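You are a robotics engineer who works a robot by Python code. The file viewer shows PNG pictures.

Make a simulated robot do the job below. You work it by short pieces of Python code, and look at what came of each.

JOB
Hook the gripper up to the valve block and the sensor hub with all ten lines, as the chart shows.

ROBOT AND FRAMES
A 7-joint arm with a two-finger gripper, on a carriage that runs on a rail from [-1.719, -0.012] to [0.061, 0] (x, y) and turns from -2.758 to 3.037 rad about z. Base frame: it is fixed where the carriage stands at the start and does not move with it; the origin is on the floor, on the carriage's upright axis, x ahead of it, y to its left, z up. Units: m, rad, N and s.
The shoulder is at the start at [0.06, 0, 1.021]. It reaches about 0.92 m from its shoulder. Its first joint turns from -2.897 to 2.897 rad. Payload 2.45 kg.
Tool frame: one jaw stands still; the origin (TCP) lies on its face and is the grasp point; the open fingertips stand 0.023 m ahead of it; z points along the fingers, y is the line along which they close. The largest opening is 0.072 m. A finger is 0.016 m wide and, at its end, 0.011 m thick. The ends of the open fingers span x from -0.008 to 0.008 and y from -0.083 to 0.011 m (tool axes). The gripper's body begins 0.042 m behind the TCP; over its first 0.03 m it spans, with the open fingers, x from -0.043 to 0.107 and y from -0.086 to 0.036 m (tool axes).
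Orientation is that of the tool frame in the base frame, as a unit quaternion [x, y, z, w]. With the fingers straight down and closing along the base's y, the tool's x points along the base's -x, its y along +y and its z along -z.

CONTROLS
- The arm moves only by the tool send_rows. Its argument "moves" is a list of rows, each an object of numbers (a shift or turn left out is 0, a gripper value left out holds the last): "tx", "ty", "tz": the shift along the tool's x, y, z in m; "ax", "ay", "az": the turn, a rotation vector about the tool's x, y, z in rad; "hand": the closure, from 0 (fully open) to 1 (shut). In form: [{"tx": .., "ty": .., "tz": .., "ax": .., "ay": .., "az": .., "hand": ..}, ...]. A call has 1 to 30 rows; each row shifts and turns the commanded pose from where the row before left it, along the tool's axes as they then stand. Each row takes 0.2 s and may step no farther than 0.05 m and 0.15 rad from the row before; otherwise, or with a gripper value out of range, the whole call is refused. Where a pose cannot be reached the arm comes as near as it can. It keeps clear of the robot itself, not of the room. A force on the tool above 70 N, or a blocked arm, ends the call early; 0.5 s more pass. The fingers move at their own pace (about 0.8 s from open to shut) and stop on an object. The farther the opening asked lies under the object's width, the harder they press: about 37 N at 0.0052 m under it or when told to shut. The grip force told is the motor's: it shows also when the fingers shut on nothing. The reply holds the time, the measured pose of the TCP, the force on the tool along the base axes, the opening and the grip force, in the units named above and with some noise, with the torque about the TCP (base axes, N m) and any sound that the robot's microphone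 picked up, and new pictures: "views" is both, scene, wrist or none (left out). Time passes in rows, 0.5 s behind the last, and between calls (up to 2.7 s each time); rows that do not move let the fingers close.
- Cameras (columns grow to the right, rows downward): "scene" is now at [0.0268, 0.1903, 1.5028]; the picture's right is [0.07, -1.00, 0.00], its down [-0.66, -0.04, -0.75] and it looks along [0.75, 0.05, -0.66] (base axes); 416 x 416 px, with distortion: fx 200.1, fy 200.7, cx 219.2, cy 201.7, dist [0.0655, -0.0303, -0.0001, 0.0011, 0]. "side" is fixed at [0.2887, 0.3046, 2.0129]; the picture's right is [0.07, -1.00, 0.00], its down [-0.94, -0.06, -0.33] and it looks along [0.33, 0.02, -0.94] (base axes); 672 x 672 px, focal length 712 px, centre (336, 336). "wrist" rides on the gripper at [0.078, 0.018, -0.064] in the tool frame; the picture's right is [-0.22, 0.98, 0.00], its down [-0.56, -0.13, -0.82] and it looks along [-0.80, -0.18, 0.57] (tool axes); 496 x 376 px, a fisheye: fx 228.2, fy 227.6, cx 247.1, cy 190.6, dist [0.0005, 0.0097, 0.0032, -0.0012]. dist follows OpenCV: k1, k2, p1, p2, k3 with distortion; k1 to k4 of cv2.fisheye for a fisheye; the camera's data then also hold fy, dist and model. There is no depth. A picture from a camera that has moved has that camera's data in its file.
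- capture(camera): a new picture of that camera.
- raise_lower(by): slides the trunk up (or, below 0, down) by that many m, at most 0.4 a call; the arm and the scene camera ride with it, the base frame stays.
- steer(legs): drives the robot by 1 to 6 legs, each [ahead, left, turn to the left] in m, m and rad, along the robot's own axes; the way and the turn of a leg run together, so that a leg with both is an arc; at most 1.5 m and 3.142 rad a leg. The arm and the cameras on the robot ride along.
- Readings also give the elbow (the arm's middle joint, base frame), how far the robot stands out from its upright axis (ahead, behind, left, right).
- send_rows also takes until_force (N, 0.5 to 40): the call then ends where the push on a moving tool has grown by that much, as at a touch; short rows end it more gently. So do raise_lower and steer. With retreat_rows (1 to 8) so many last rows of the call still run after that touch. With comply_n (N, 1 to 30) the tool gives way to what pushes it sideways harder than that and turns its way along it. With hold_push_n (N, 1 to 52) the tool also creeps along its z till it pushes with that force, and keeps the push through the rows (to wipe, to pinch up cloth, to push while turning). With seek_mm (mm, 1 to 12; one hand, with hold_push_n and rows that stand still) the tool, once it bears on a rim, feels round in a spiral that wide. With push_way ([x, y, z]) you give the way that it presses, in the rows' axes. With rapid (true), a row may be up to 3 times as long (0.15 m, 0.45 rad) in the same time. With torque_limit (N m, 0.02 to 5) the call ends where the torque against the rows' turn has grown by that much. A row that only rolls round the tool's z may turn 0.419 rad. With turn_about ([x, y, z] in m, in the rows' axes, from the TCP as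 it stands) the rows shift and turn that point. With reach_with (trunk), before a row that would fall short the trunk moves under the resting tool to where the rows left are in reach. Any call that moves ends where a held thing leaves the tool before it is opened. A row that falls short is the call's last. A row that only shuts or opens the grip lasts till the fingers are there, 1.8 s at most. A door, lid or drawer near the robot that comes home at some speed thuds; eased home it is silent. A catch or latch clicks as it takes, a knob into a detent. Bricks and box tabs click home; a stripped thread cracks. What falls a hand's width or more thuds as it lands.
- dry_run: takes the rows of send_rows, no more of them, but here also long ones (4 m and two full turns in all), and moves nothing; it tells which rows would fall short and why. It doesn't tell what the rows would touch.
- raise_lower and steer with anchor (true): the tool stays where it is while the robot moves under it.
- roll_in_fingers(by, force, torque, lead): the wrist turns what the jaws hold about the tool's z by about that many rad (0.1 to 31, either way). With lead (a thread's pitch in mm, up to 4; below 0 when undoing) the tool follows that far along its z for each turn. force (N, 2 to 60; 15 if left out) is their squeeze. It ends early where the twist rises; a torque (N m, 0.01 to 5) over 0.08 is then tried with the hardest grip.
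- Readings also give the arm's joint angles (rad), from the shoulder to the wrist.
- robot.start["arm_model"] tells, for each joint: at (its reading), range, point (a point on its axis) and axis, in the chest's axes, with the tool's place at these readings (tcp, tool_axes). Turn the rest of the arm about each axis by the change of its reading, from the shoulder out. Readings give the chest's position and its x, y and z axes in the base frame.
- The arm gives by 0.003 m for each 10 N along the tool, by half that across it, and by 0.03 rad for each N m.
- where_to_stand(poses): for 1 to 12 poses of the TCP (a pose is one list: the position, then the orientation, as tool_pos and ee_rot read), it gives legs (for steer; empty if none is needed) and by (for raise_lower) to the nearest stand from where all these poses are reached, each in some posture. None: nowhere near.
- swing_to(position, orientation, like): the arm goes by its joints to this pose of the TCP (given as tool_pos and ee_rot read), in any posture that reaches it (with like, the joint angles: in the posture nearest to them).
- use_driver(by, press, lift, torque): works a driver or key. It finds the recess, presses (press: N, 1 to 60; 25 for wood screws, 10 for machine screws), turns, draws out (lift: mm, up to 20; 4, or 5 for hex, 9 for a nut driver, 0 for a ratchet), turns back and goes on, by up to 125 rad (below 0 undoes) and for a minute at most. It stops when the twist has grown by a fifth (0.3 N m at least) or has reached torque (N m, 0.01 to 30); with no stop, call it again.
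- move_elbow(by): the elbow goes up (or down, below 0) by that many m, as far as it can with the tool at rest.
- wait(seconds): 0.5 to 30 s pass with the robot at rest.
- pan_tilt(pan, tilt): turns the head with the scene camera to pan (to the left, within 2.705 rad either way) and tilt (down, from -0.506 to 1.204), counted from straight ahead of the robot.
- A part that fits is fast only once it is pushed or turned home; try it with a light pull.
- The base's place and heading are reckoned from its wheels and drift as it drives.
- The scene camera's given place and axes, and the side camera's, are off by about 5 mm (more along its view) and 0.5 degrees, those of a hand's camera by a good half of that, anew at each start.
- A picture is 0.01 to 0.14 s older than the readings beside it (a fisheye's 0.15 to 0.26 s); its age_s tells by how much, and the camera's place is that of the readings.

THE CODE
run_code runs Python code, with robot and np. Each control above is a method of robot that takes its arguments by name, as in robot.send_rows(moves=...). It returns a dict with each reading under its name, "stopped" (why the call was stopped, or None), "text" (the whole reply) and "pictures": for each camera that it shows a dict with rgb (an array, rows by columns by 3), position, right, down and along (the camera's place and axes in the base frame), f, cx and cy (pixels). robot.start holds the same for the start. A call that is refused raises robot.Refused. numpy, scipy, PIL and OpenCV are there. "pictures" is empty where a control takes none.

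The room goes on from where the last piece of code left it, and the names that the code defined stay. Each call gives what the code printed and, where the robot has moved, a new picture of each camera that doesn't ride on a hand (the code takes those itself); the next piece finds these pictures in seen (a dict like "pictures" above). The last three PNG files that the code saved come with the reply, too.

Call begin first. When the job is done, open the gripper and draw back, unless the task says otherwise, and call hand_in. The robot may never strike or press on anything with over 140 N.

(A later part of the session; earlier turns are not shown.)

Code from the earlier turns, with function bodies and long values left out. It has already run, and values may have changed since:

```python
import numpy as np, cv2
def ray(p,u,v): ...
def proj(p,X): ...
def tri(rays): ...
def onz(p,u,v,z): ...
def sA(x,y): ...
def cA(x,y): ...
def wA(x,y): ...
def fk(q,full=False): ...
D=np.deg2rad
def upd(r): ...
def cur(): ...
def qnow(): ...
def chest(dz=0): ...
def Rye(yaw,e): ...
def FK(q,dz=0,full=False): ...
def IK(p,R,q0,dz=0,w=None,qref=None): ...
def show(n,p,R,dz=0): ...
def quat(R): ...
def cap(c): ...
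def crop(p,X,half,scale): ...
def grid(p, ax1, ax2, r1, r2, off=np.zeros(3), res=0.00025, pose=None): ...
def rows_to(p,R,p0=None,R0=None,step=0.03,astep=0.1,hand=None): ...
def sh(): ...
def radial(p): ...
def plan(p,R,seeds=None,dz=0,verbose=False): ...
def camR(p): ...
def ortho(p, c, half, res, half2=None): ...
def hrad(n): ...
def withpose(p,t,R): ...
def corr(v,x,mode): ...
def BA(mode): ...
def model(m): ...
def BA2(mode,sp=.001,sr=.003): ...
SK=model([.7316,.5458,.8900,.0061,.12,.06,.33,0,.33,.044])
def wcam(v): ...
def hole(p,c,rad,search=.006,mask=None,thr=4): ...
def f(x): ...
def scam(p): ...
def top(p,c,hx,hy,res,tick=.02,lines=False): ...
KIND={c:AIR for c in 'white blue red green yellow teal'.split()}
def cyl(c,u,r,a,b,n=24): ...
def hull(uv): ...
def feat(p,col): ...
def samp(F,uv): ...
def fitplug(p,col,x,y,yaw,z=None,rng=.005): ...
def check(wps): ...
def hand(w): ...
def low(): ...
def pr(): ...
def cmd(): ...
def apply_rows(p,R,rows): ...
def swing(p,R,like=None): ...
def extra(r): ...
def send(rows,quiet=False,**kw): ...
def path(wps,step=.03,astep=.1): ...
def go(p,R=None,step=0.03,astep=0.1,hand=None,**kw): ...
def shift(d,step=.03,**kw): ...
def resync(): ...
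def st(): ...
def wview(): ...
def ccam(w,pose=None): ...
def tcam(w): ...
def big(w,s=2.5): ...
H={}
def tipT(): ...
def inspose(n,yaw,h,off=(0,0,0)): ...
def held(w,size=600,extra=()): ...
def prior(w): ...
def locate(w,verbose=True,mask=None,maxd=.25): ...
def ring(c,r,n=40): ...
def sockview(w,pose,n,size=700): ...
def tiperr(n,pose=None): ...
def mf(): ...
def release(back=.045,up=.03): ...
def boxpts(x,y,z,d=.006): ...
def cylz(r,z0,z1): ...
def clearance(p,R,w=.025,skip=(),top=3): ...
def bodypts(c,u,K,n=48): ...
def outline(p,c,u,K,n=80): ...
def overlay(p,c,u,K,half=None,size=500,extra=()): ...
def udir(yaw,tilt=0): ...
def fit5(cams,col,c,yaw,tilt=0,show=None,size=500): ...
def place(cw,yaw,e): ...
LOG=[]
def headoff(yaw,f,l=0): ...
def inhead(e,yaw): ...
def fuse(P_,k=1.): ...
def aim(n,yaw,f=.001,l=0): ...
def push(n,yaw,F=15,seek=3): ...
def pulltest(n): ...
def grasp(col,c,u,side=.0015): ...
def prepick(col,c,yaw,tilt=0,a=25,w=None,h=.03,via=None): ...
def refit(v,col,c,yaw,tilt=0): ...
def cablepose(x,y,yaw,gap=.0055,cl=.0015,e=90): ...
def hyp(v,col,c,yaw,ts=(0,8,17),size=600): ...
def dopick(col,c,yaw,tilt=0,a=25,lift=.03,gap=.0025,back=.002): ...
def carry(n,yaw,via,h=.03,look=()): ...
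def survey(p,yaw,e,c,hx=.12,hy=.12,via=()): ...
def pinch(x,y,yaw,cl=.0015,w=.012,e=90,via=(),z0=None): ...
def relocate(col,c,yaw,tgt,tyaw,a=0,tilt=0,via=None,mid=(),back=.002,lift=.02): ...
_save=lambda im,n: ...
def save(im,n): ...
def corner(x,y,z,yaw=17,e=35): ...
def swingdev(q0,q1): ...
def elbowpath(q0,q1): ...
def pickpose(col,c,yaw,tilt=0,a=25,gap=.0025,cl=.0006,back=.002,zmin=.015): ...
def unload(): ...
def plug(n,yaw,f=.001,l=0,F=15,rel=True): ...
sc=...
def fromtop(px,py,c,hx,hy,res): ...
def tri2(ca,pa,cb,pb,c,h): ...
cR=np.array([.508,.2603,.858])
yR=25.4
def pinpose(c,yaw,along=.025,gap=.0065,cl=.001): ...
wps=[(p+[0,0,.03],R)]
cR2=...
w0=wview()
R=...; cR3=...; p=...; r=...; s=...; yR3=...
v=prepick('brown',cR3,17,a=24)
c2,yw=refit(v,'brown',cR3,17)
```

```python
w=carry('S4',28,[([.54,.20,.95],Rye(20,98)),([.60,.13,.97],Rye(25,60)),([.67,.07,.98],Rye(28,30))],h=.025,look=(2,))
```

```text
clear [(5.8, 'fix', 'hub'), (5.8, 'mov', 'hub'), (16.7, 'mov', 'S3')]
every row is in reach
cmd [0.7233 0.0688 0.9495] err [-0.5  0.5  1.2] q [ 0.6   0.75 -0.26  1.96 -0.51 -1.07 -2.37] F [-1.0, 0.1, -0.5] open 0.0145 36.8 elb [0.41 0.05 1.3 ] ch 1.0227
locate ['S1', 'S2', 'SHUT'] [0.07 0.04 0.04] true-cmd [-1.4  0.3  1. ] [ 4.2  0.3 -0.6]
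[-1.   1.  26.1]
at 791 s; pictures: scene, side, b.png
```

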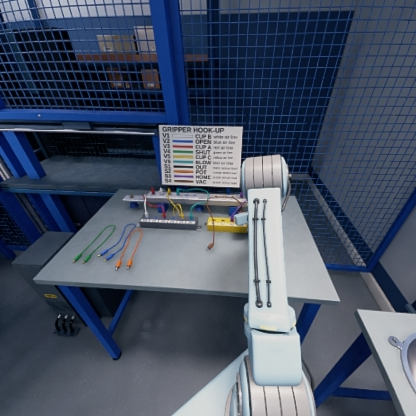

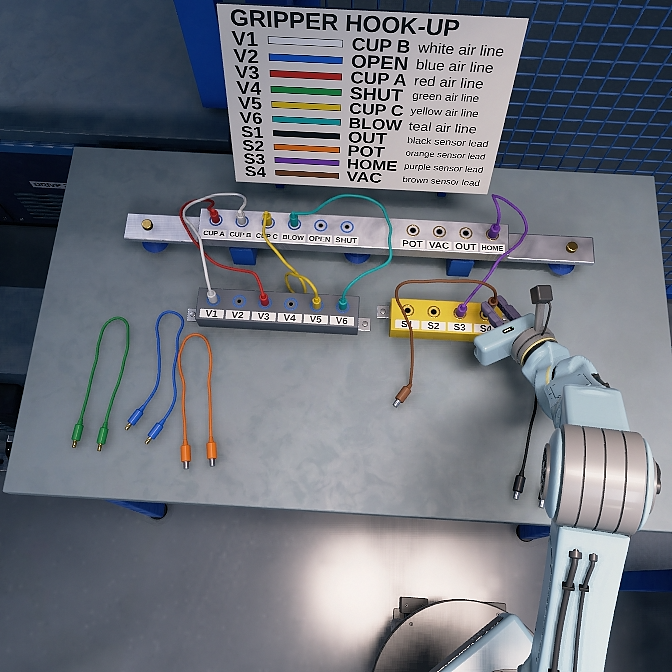

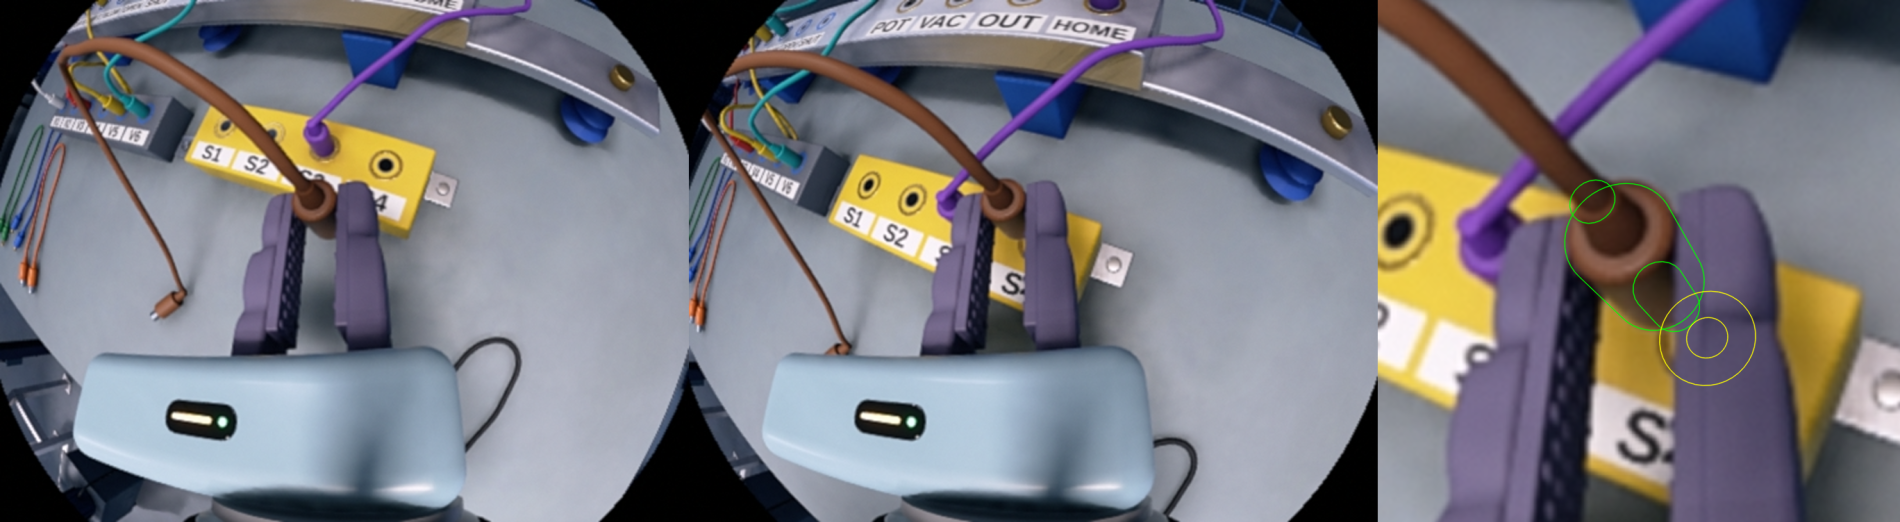

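```python
ok=plug('S4',28,f=.0008); print(ok)
```

```text
locate ['S1', 'S2'] [0.03 0.03] true-cmd [ 0.1  0.4 -0.1] [ 3.9  0.4 -0.1]
locate ['S1', 'S2'] [0.04 0.04] true-cmd [0.  0.8 0.8] [-6.5 -0.9  0.5]
touch [ 0.1 -0.9 -2. ] [-2.0, 0.8, -0.6] stopped in row 7: the force on the tool 
  > the tool went since the first touch: [-0.0013, 0.001, -0.0054] | heard: snap | stopped in row 10: it sank and bears again, or is held from two sides; the commanded pose is now the measured one
seated [  0.8   0.2 -11.2] [  1.4  -1.1 -10.9] snap True
cmd [0.7231 0.0691 0.9132] err [0.1 0.  0. ] q [ 0.56  0.83 -0.26  1.99 -0.3  -1.15 -2.45] F [-3.1, -0.3, -0.4] open 0.0145 37.0 elb [0.43 0.07 1.27] ch 1.0227
pull [-2.89 -0.44 -0.4 ] -> [-0.59  0.06 -3.56] after 1 mm; tip z -10.9 -10.9 HOLDS
cmd [0.6862 0.0498 0.96  ] err [-1.2  2.  -1.3] q [ 0.58  0.69 -0.3   2.12 -0.37 -1.16 -2.43] F [0.8, -0.2, -0.8] open 0.0224 0.1 elb [0.39 0.06 1.31] ch 1.0227
True
at 821 s; pictures: scene, side, a.png
```

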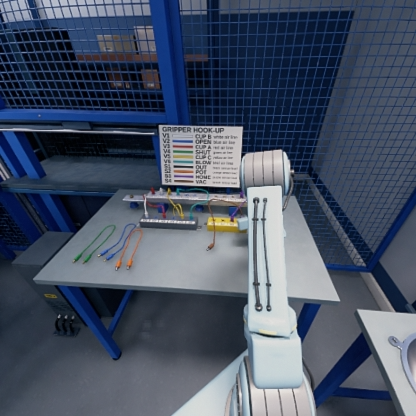

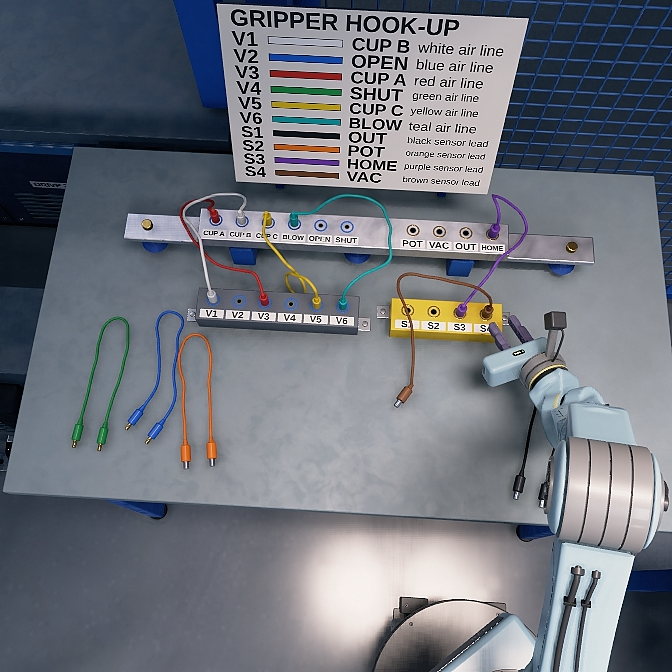

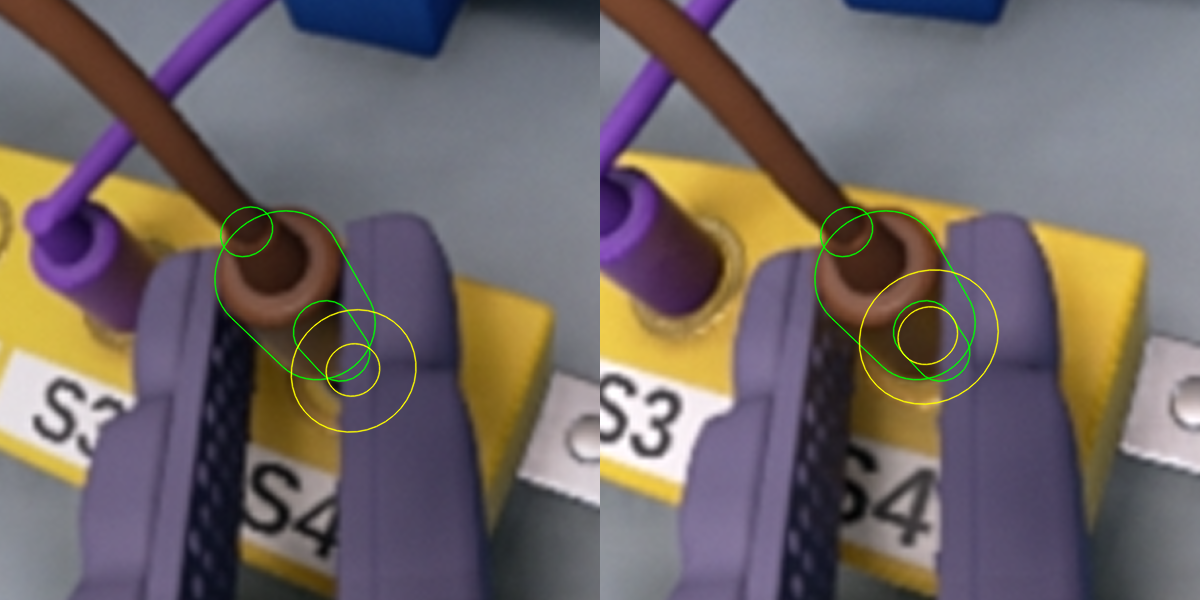

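```python
print(LOG)
w=wview(); P_=locate(w,maxd=.35)
s=scam(cap('side')); c0=onz(s,np.array([403,395.5]),.858); print(c0)
cB,yB,sc=fitplug(s,'brown',c0[0],c0[1],-35,rng=.006); print(cB,yB,sc)
save(np.hstack([big(w,2)]),'b.png')
up=np.array([0,0,-1.])
save(np.hstack([overlay(ccam(w,P_),SK[n]+[0,0,.0125],up,KIND['brown'],size=500) for n in ['S3','S4']]+[overlay(s,cB,udir(yB),KIND['brown'],size=500)]),'a.png')
```

```text
[('V5', 'yellow', True, True, array([  1.5,   0.1, -12.7])), ('CUPC', 'yellow', True, True, array([  0.5,  -0.2, -12.8])), ('V3', 'red', True, True, array([  0.4,   0.1, -11.6])), ('CUPA', 'red', True, True, array([  0.4,   0.1, -11.5])), ('V6', 'teal', True, True, array([  1.4,   0.4, -16.2])), ('BLOW', 'teal', False, False, array([ 2.8,  0.2, -7.6])), ('BLOW', 'teal', True, True), ('V1', 'white', True, True, array([  0.8,   0.1, -11.9])), ('CUPB', 'white', True, True, array([  0.1,  -0.3, -12.9])), ('S4', 'brown', True, True, array([  0.8,   0.2, -11.2]))]
locate ['S1', 'S2'] [0.06 0.06] true-cmd [-0.1  2.3 -1.2] [-1.3 -5.7  2.7]
Traceback (most recent call last):
  File "code100", line 3, in <module>
    s=scam(cap('side')); c0=onz(s,np.array([403,395.5]),.858); print(c0)
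                            ~~~^^^^^^^^^^^^^^^^^^^^^^^^^^^^^^
TypeError: onz() missing 1 required positional argument: 'z'
at 822 s; pictures: scene, side
```

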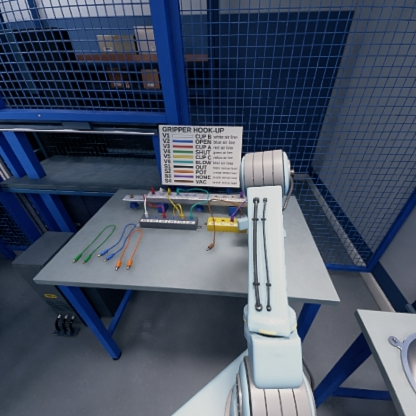

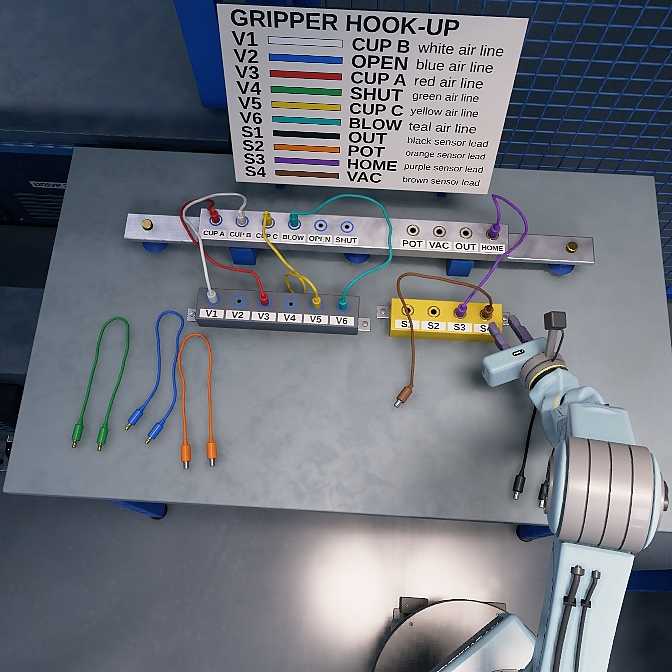

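```python
s=scam(cap('side')); c0=onz(s,403,395.5,.858); print(c0)
cB,yB,sc=fitplug(s,'brown',c0[0],c0[1],-35,rng=.006); print(cB,yB,sc)
save(np.hstack([big(w,2)]),'b.png')
up=np.array([0,0,-1.])
save(np.hstack([overlay(ccam(w,P_),SK[n]+[0,0,.0125],up,KIND['brown'],size=500) for n in ['S3','S4']]+[overlay(s,cB,udir(yB),KIND['brown'],size=500)]),'a.png')
for a in (24,21,18):
    p,R=pickpose('brown',cB,yB,0,a); print(a,clearance(p,R), np.linalg.norm(p-R[:,2]*.2-np.array([.104,.038,1.02])))
```

```text
[0.5927 0.2152 0.858 ]
[0.5957 0.2132 0.858 ] -32.934715225680236 0.2967859933933038
24 [(1.6, 'cam', 'hub'), (23.3, 'cam', 'S3'), (28.1, 'housing', 'hub')] 0.5755522986364662
21 [(8.3, 'cam', 'hub'), (26.0, 'cam', 'S3'), (31.2, 'housing', 'hub')] 0.5683099995746679
18 [(14.0, 'cam', 'hub'), (29.2, 'cam', 'S3'), (34.3, 'housing', 'hub')] 0.5610320916871245
at 822 s; pictures: b.png, a.png
```

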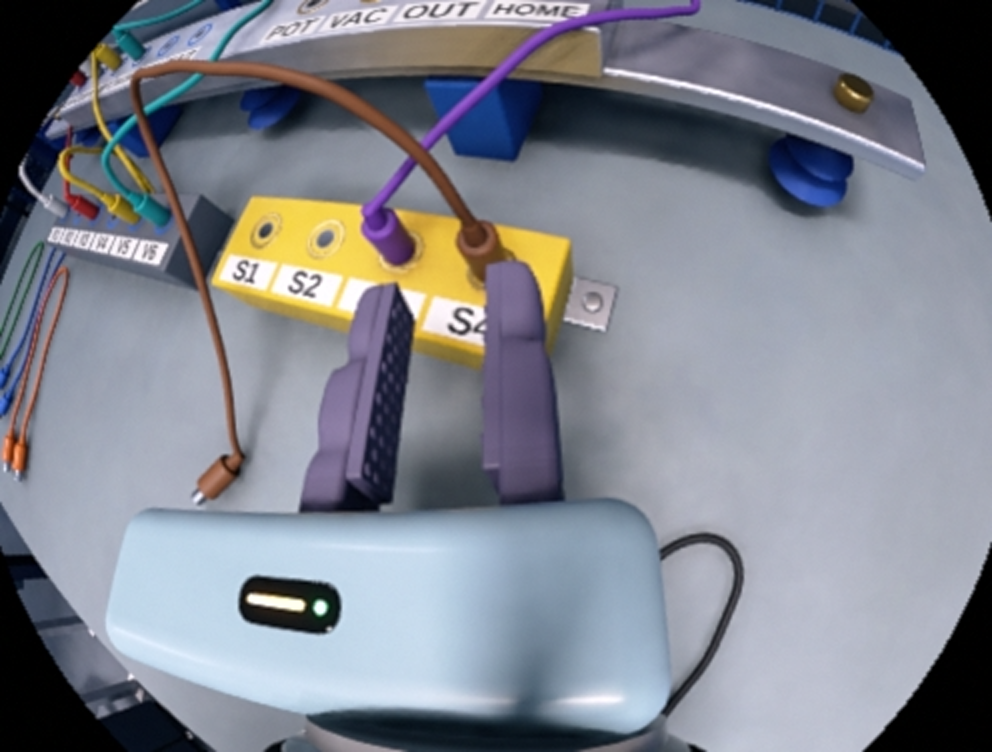

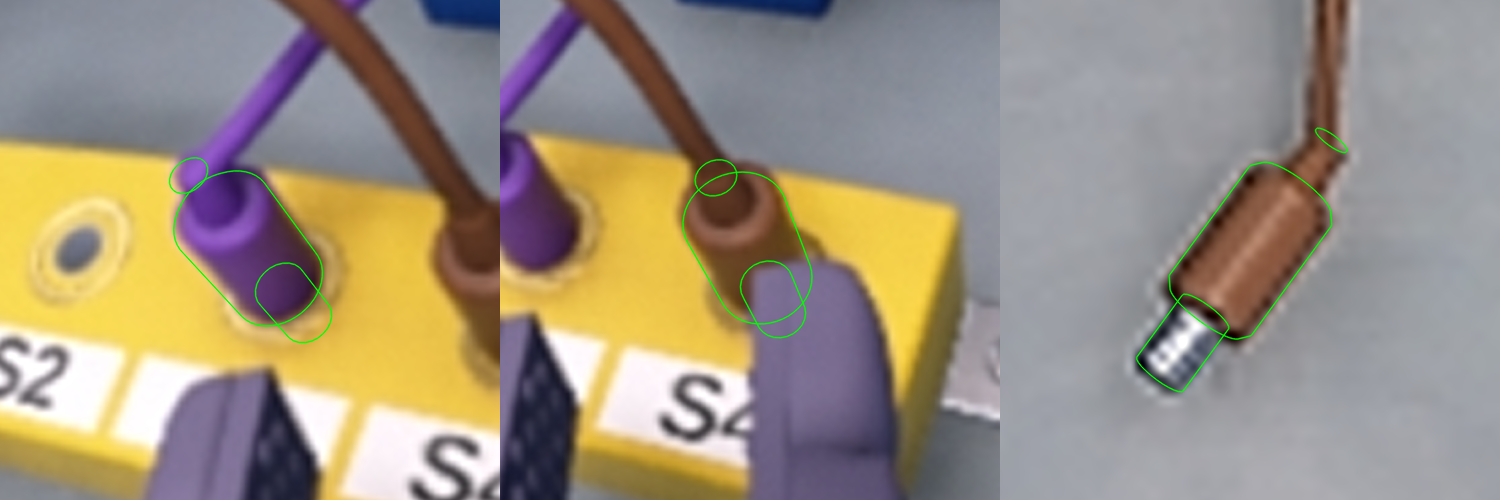

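```python
v=prepick('brown',cB,yB,a=18,via=[([.62,.06,1.02],Rye(20,45)),([.55,.16,1.03],Rye(-5,85)),([.57,.215,.98],Rye(-30,104))])
c2,yw=refit(v,'brown',cB,yB)
save(np.hstack([big(v,2)]),'b.png'); save(hyp(v,'brown',c2,yw),'a.png')
```

```text
clear [(14.0, 'cam', 'hub'), (29.2, 'cam', 'S3'), (34.3, 'housing', 'hub')]
every row is in reach
cmd [0.5963 0.2003 0.9049] err [-0.2  0.9  1.5] q [ 0.02  0.87 -0.69  1.64 -1.97 -1.4   0.63] F [-0.4, -0.2, -0.9] open 0.0235 0.0 elb [0.38 0.22 1.26] ch 1.0226
refit [-0.6  0.5  0. ] -34.1 0.221
at 828 s; pictures: scene, side, b.png, a.png
```

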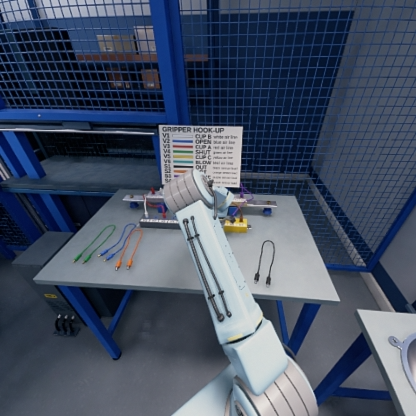

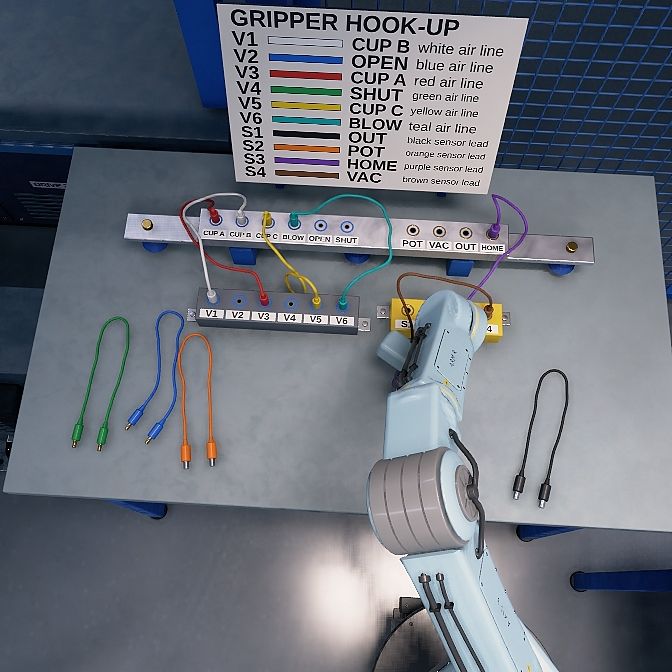

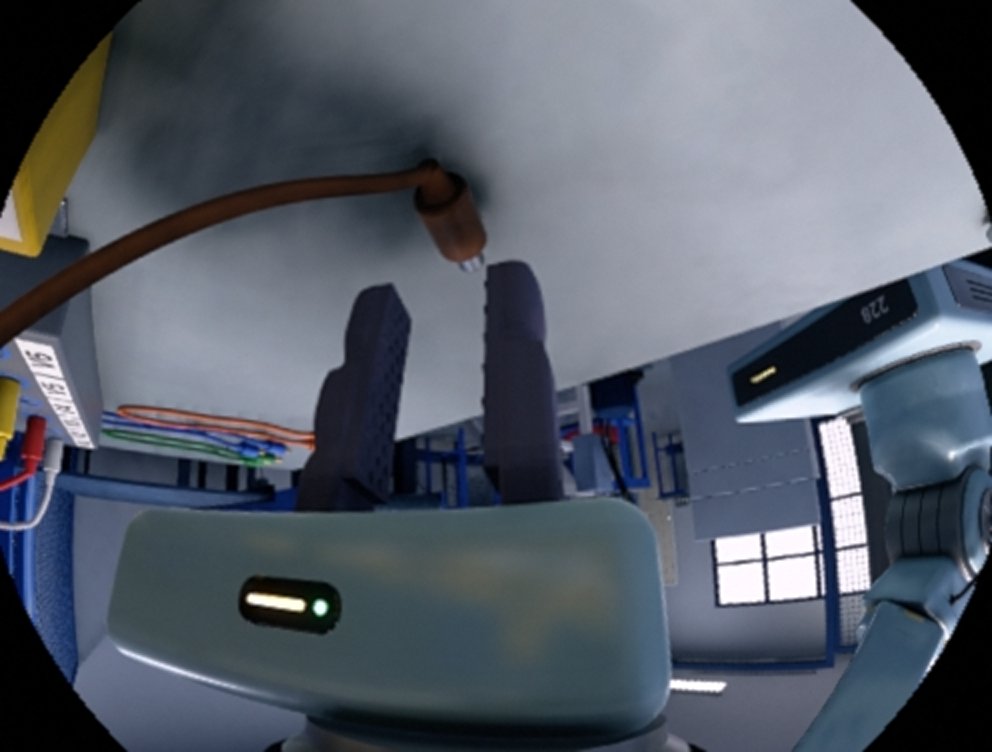

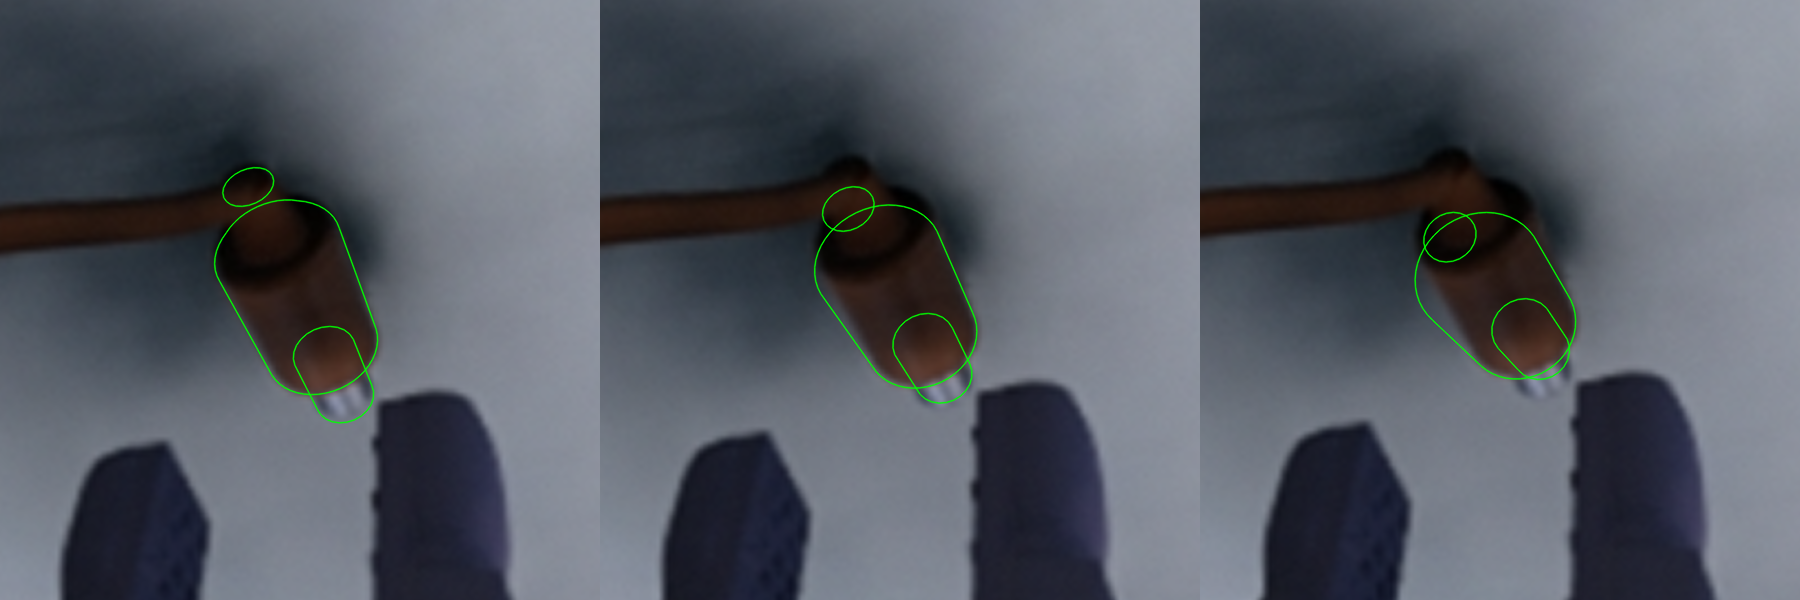

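```python
dopick('brown',(c2+cB)/2,(yw+yB)/2,a=19); st()
```

```text
cmd [0.5962 0.2004 0.875 ] err [-0.2 -0.2  1.3] q [ 0.04  0.92 -0.66  1.64 -1.94 -1.36  0.59] F [-0.5, -1.5, 0.3] open 0.0235 0.1 elb [0.39 0.23 1.24] ch 1.0226
open 0.0143 36.8 [0.2, 0.4, 0.6]
held [-0.0019 -0.008   0.0186] 19.0
cmd [0.597  0.2016 0.905 ] err [ 0.2 -0.1  0.8] q [ 0.03  0.88 -0.68  1.62 -1.96 -1.43  0.66] F [0.1, 0.3, -0.4] open 0.0143 37.6 elb [0.38 0.22 1.26] ch 1.0226
at 834 s; pictures: scene, side, a.png
```

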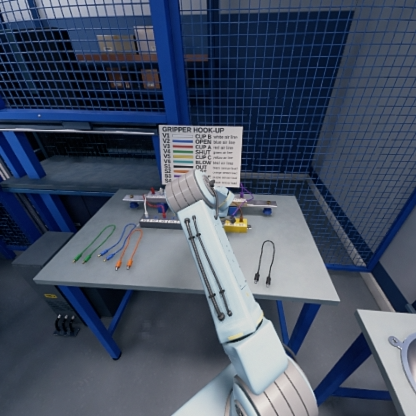

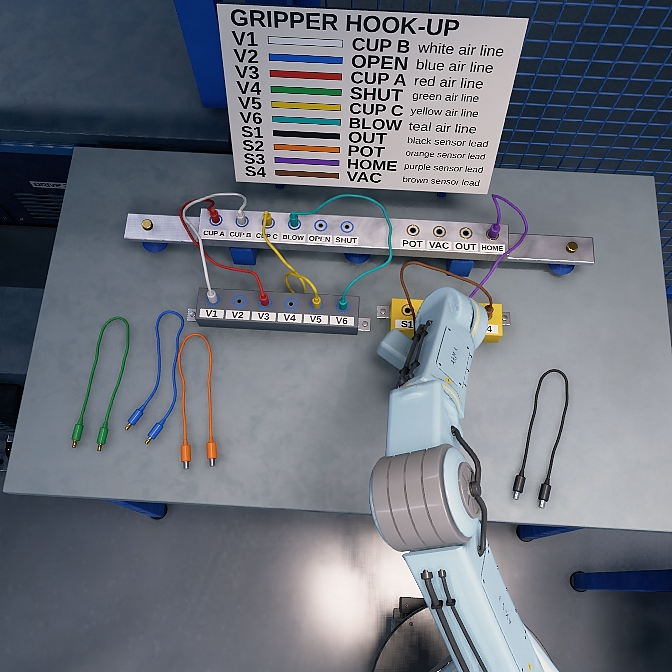

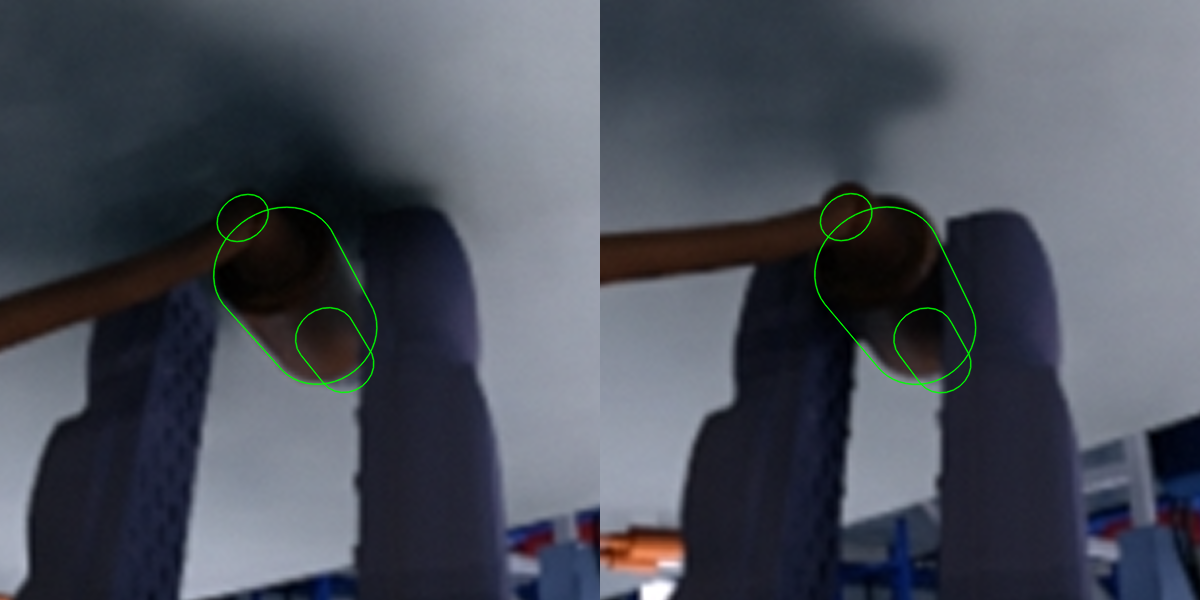

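```python
w=carry('VAC',26,[([.58,.18,1.03],Rye(-15,90)),([.64,.12,1.10],Rye(18,55)),([.76,.10,1.10],Rye(28,25)),([.835,.14,1.07],Rye(26,20))],h=.04,look=(2,3))
save(held(w,700),'a.png')
```

```text
clear [(5.8, 'fix', 'bar'), (5.8, 'mov', 'bar'), (13.5, 'housing', 'bar')]
every row is in reach
cmd [0.8422 0.1579 1.0228] err [-0.6  1.3  1.2] q [ 0.44  0.83 -0.28  1.51 -0.62 -0.73 -2.18] F [0.1, 0.4, 0.4] open 0.0143 36.4 elb [0.42 0.11 1.27] ch 1.0226
locate ['OPEN', 'SHUT', 'OUT'] [0.07 0.07 0.01] true-cmd [-1.4  0.8  0.9] [-5.2  0.7  2.6]
[-1.   1.2 40.8]
at 845 s; pictures: scene, side, b.png, a.png
```

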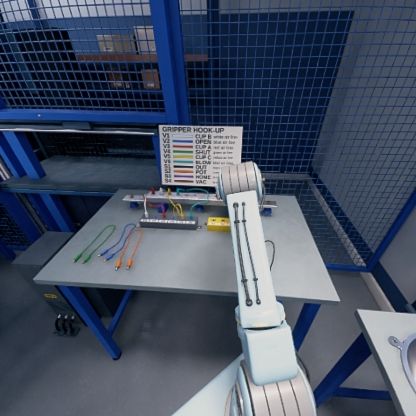

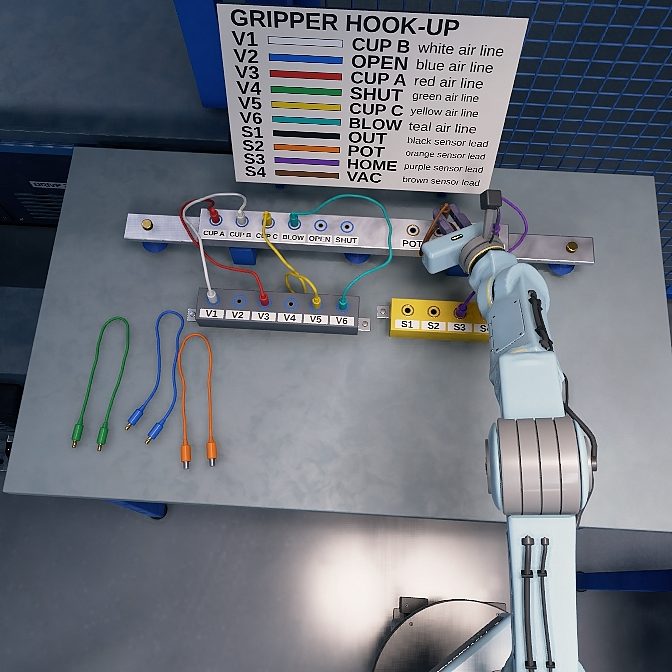

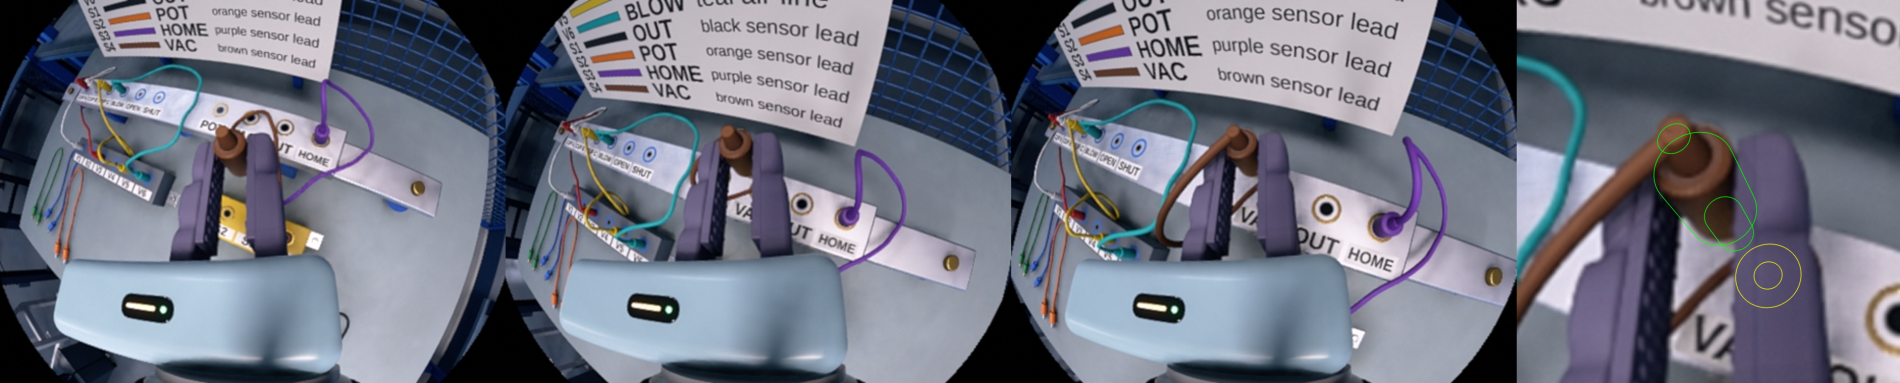

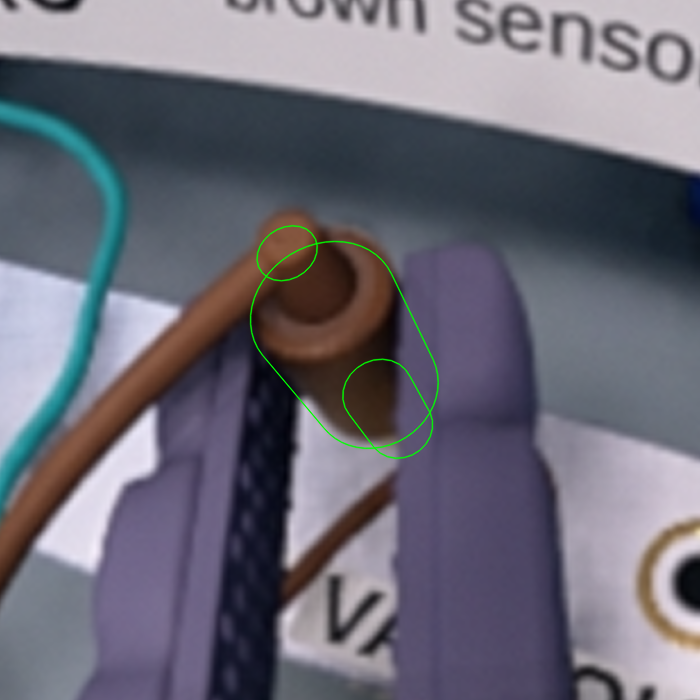

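```python
H['c'][2]+=.0010; H['a']=18; H['u']=np.array([-np.cos(D(18)),0,np.sin(D(18))])
w1=wview(); p,R=cmd(); go(p+R@[0,.018,0],step=.006); w2=wview(); P2=locate(w2,maxd=.35)
s=cap('side')
save(np.hstack([big(w1,2),big(w2,2)]),'b.png')
save(np.hstack([sockview(w2,P2,'VAC',700),held(w2,700),cv2.resize(s['rgb'][170:340,380:550],(700,700),interpolation=cv2.INTER_CUBIC)]),'a.png')
```

```text
locate ['OPEN', 'SHUT'] [0.04 0.05] true-cmd [ 0.7  0.9 -0.5] [4.7 1.8 3. ]
at 847 s; pictures: scene, side, b.png, a.png
```

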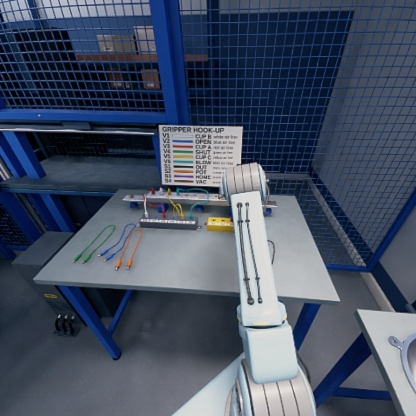

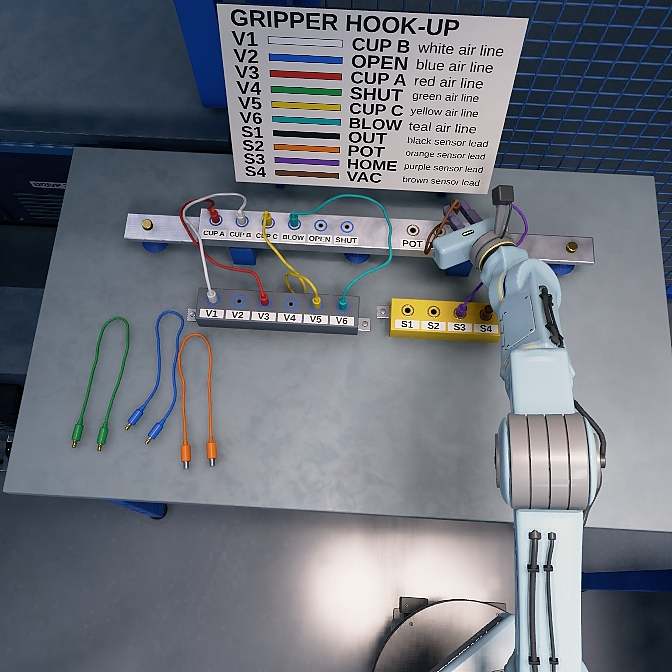

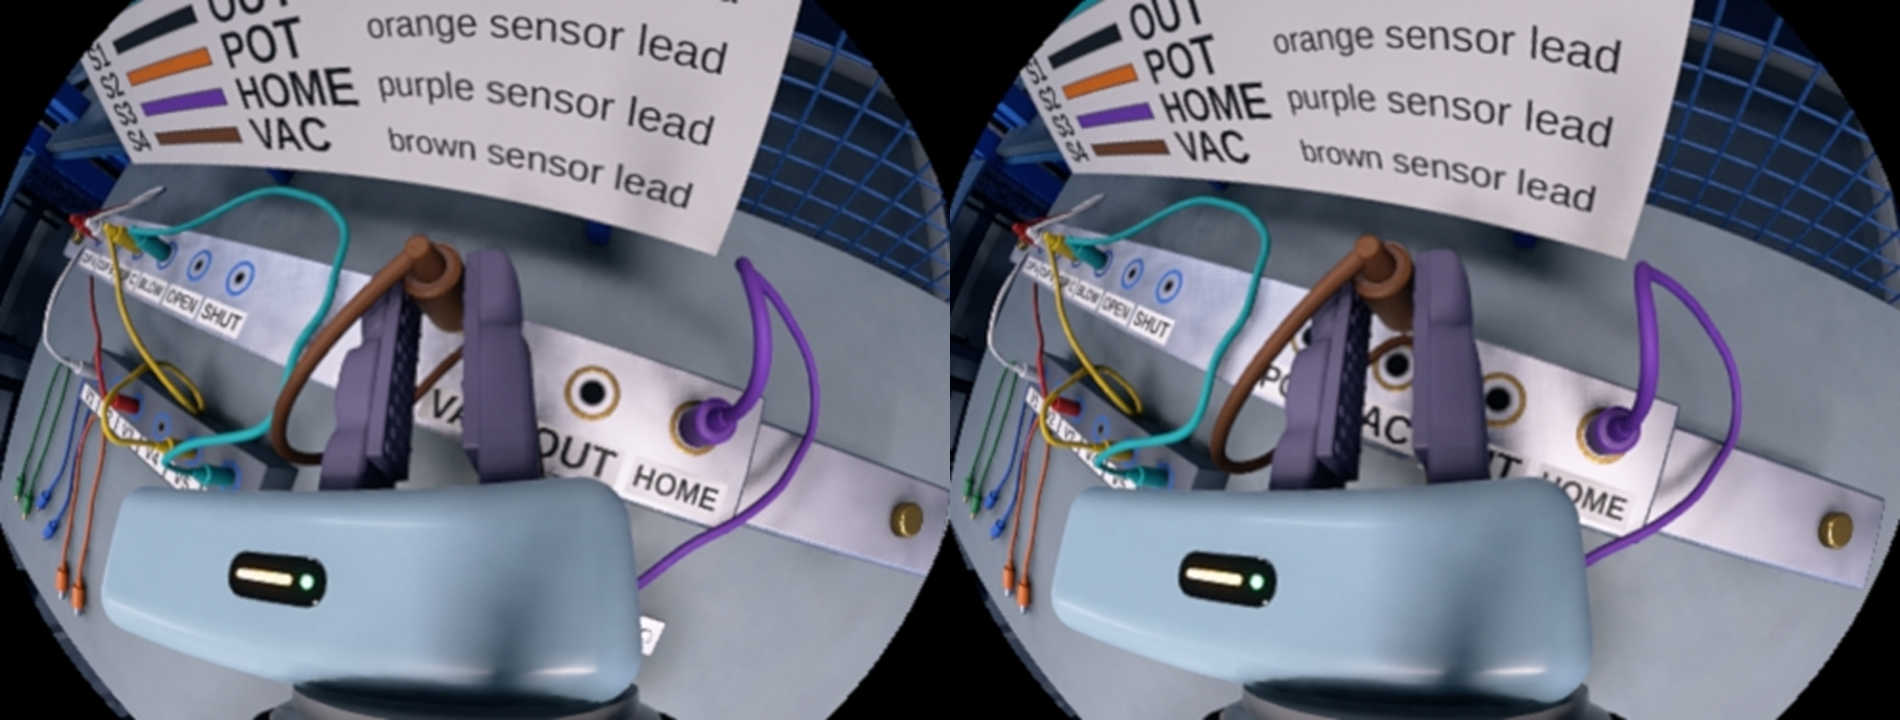

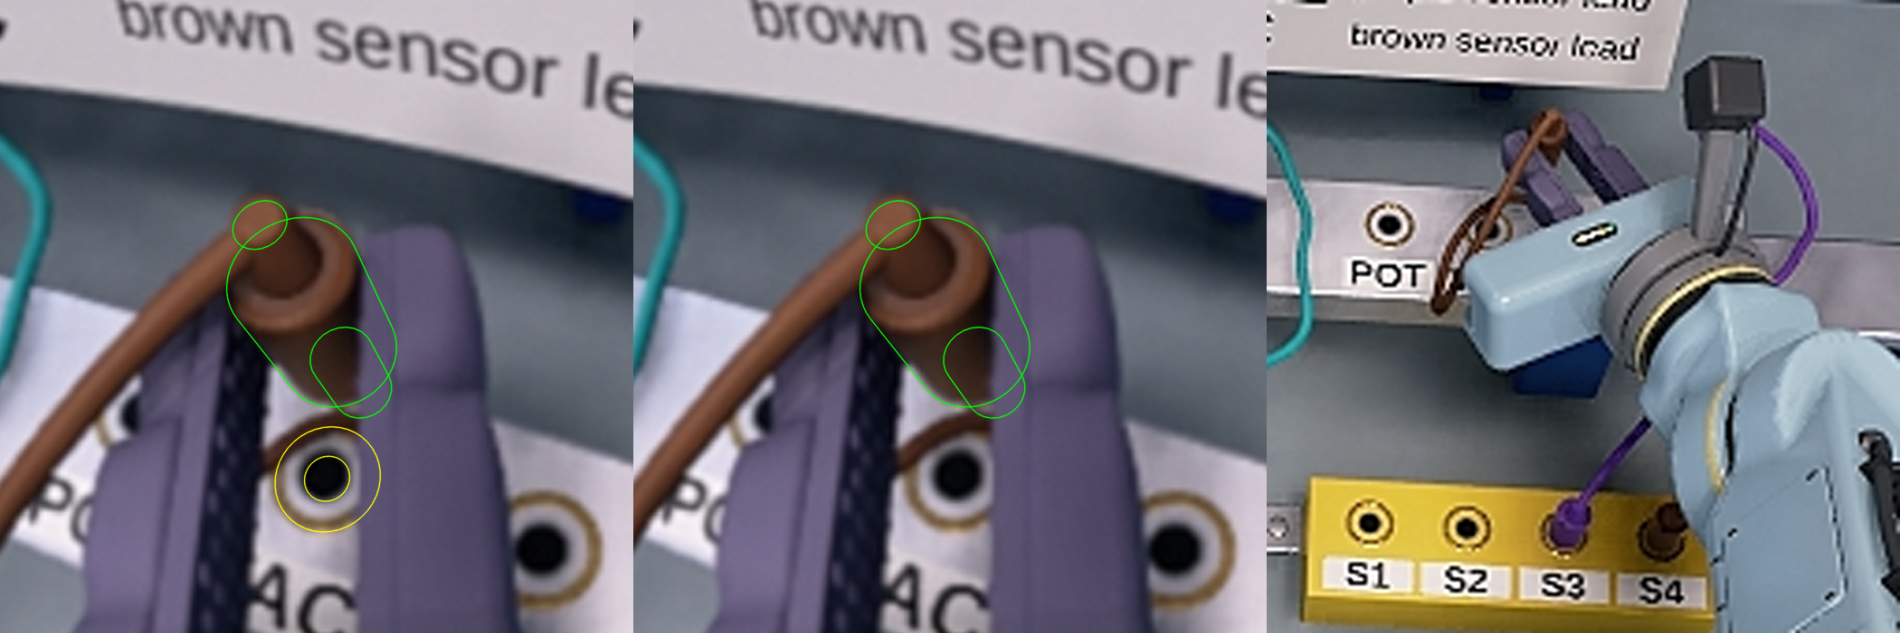

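```python
wps=[([.79,.15,1.11],Rye(26,19)),([.75,.22,1.11],Rye(28,19)),([.755,.235,1.05],Rye(28,19)),([.765,.20,1.02],Rye(28,18))]
ws=[]
if check(wps):
    for wp in wps:
        r=send(path([wp],.015)); ws.append(wview()); 
        if np.linalg.norm(r['wrist_force'])>3.5: print('F',r['wrist_force']); break
st(); save(np.vstack([np.hstack([big(x,1.7) for x in ws[:2]]),np.hstack([big(x,1.7) for x in ws[2:]])]),'b.png')
```

```text
every row is in reach
cmd [0.765 0.2   1.02 ] err [0.9 0.  0.2] q [ 0.32  0.71 -0.3   1.8  -0.36 -0.88 -2.36] F [0.3, 0.7, 0.1] open 0.0143 36.7 elb [0.38 0.14 1.31] ch 1.0228
at 856 s; pictures: scene, side, b.png
```

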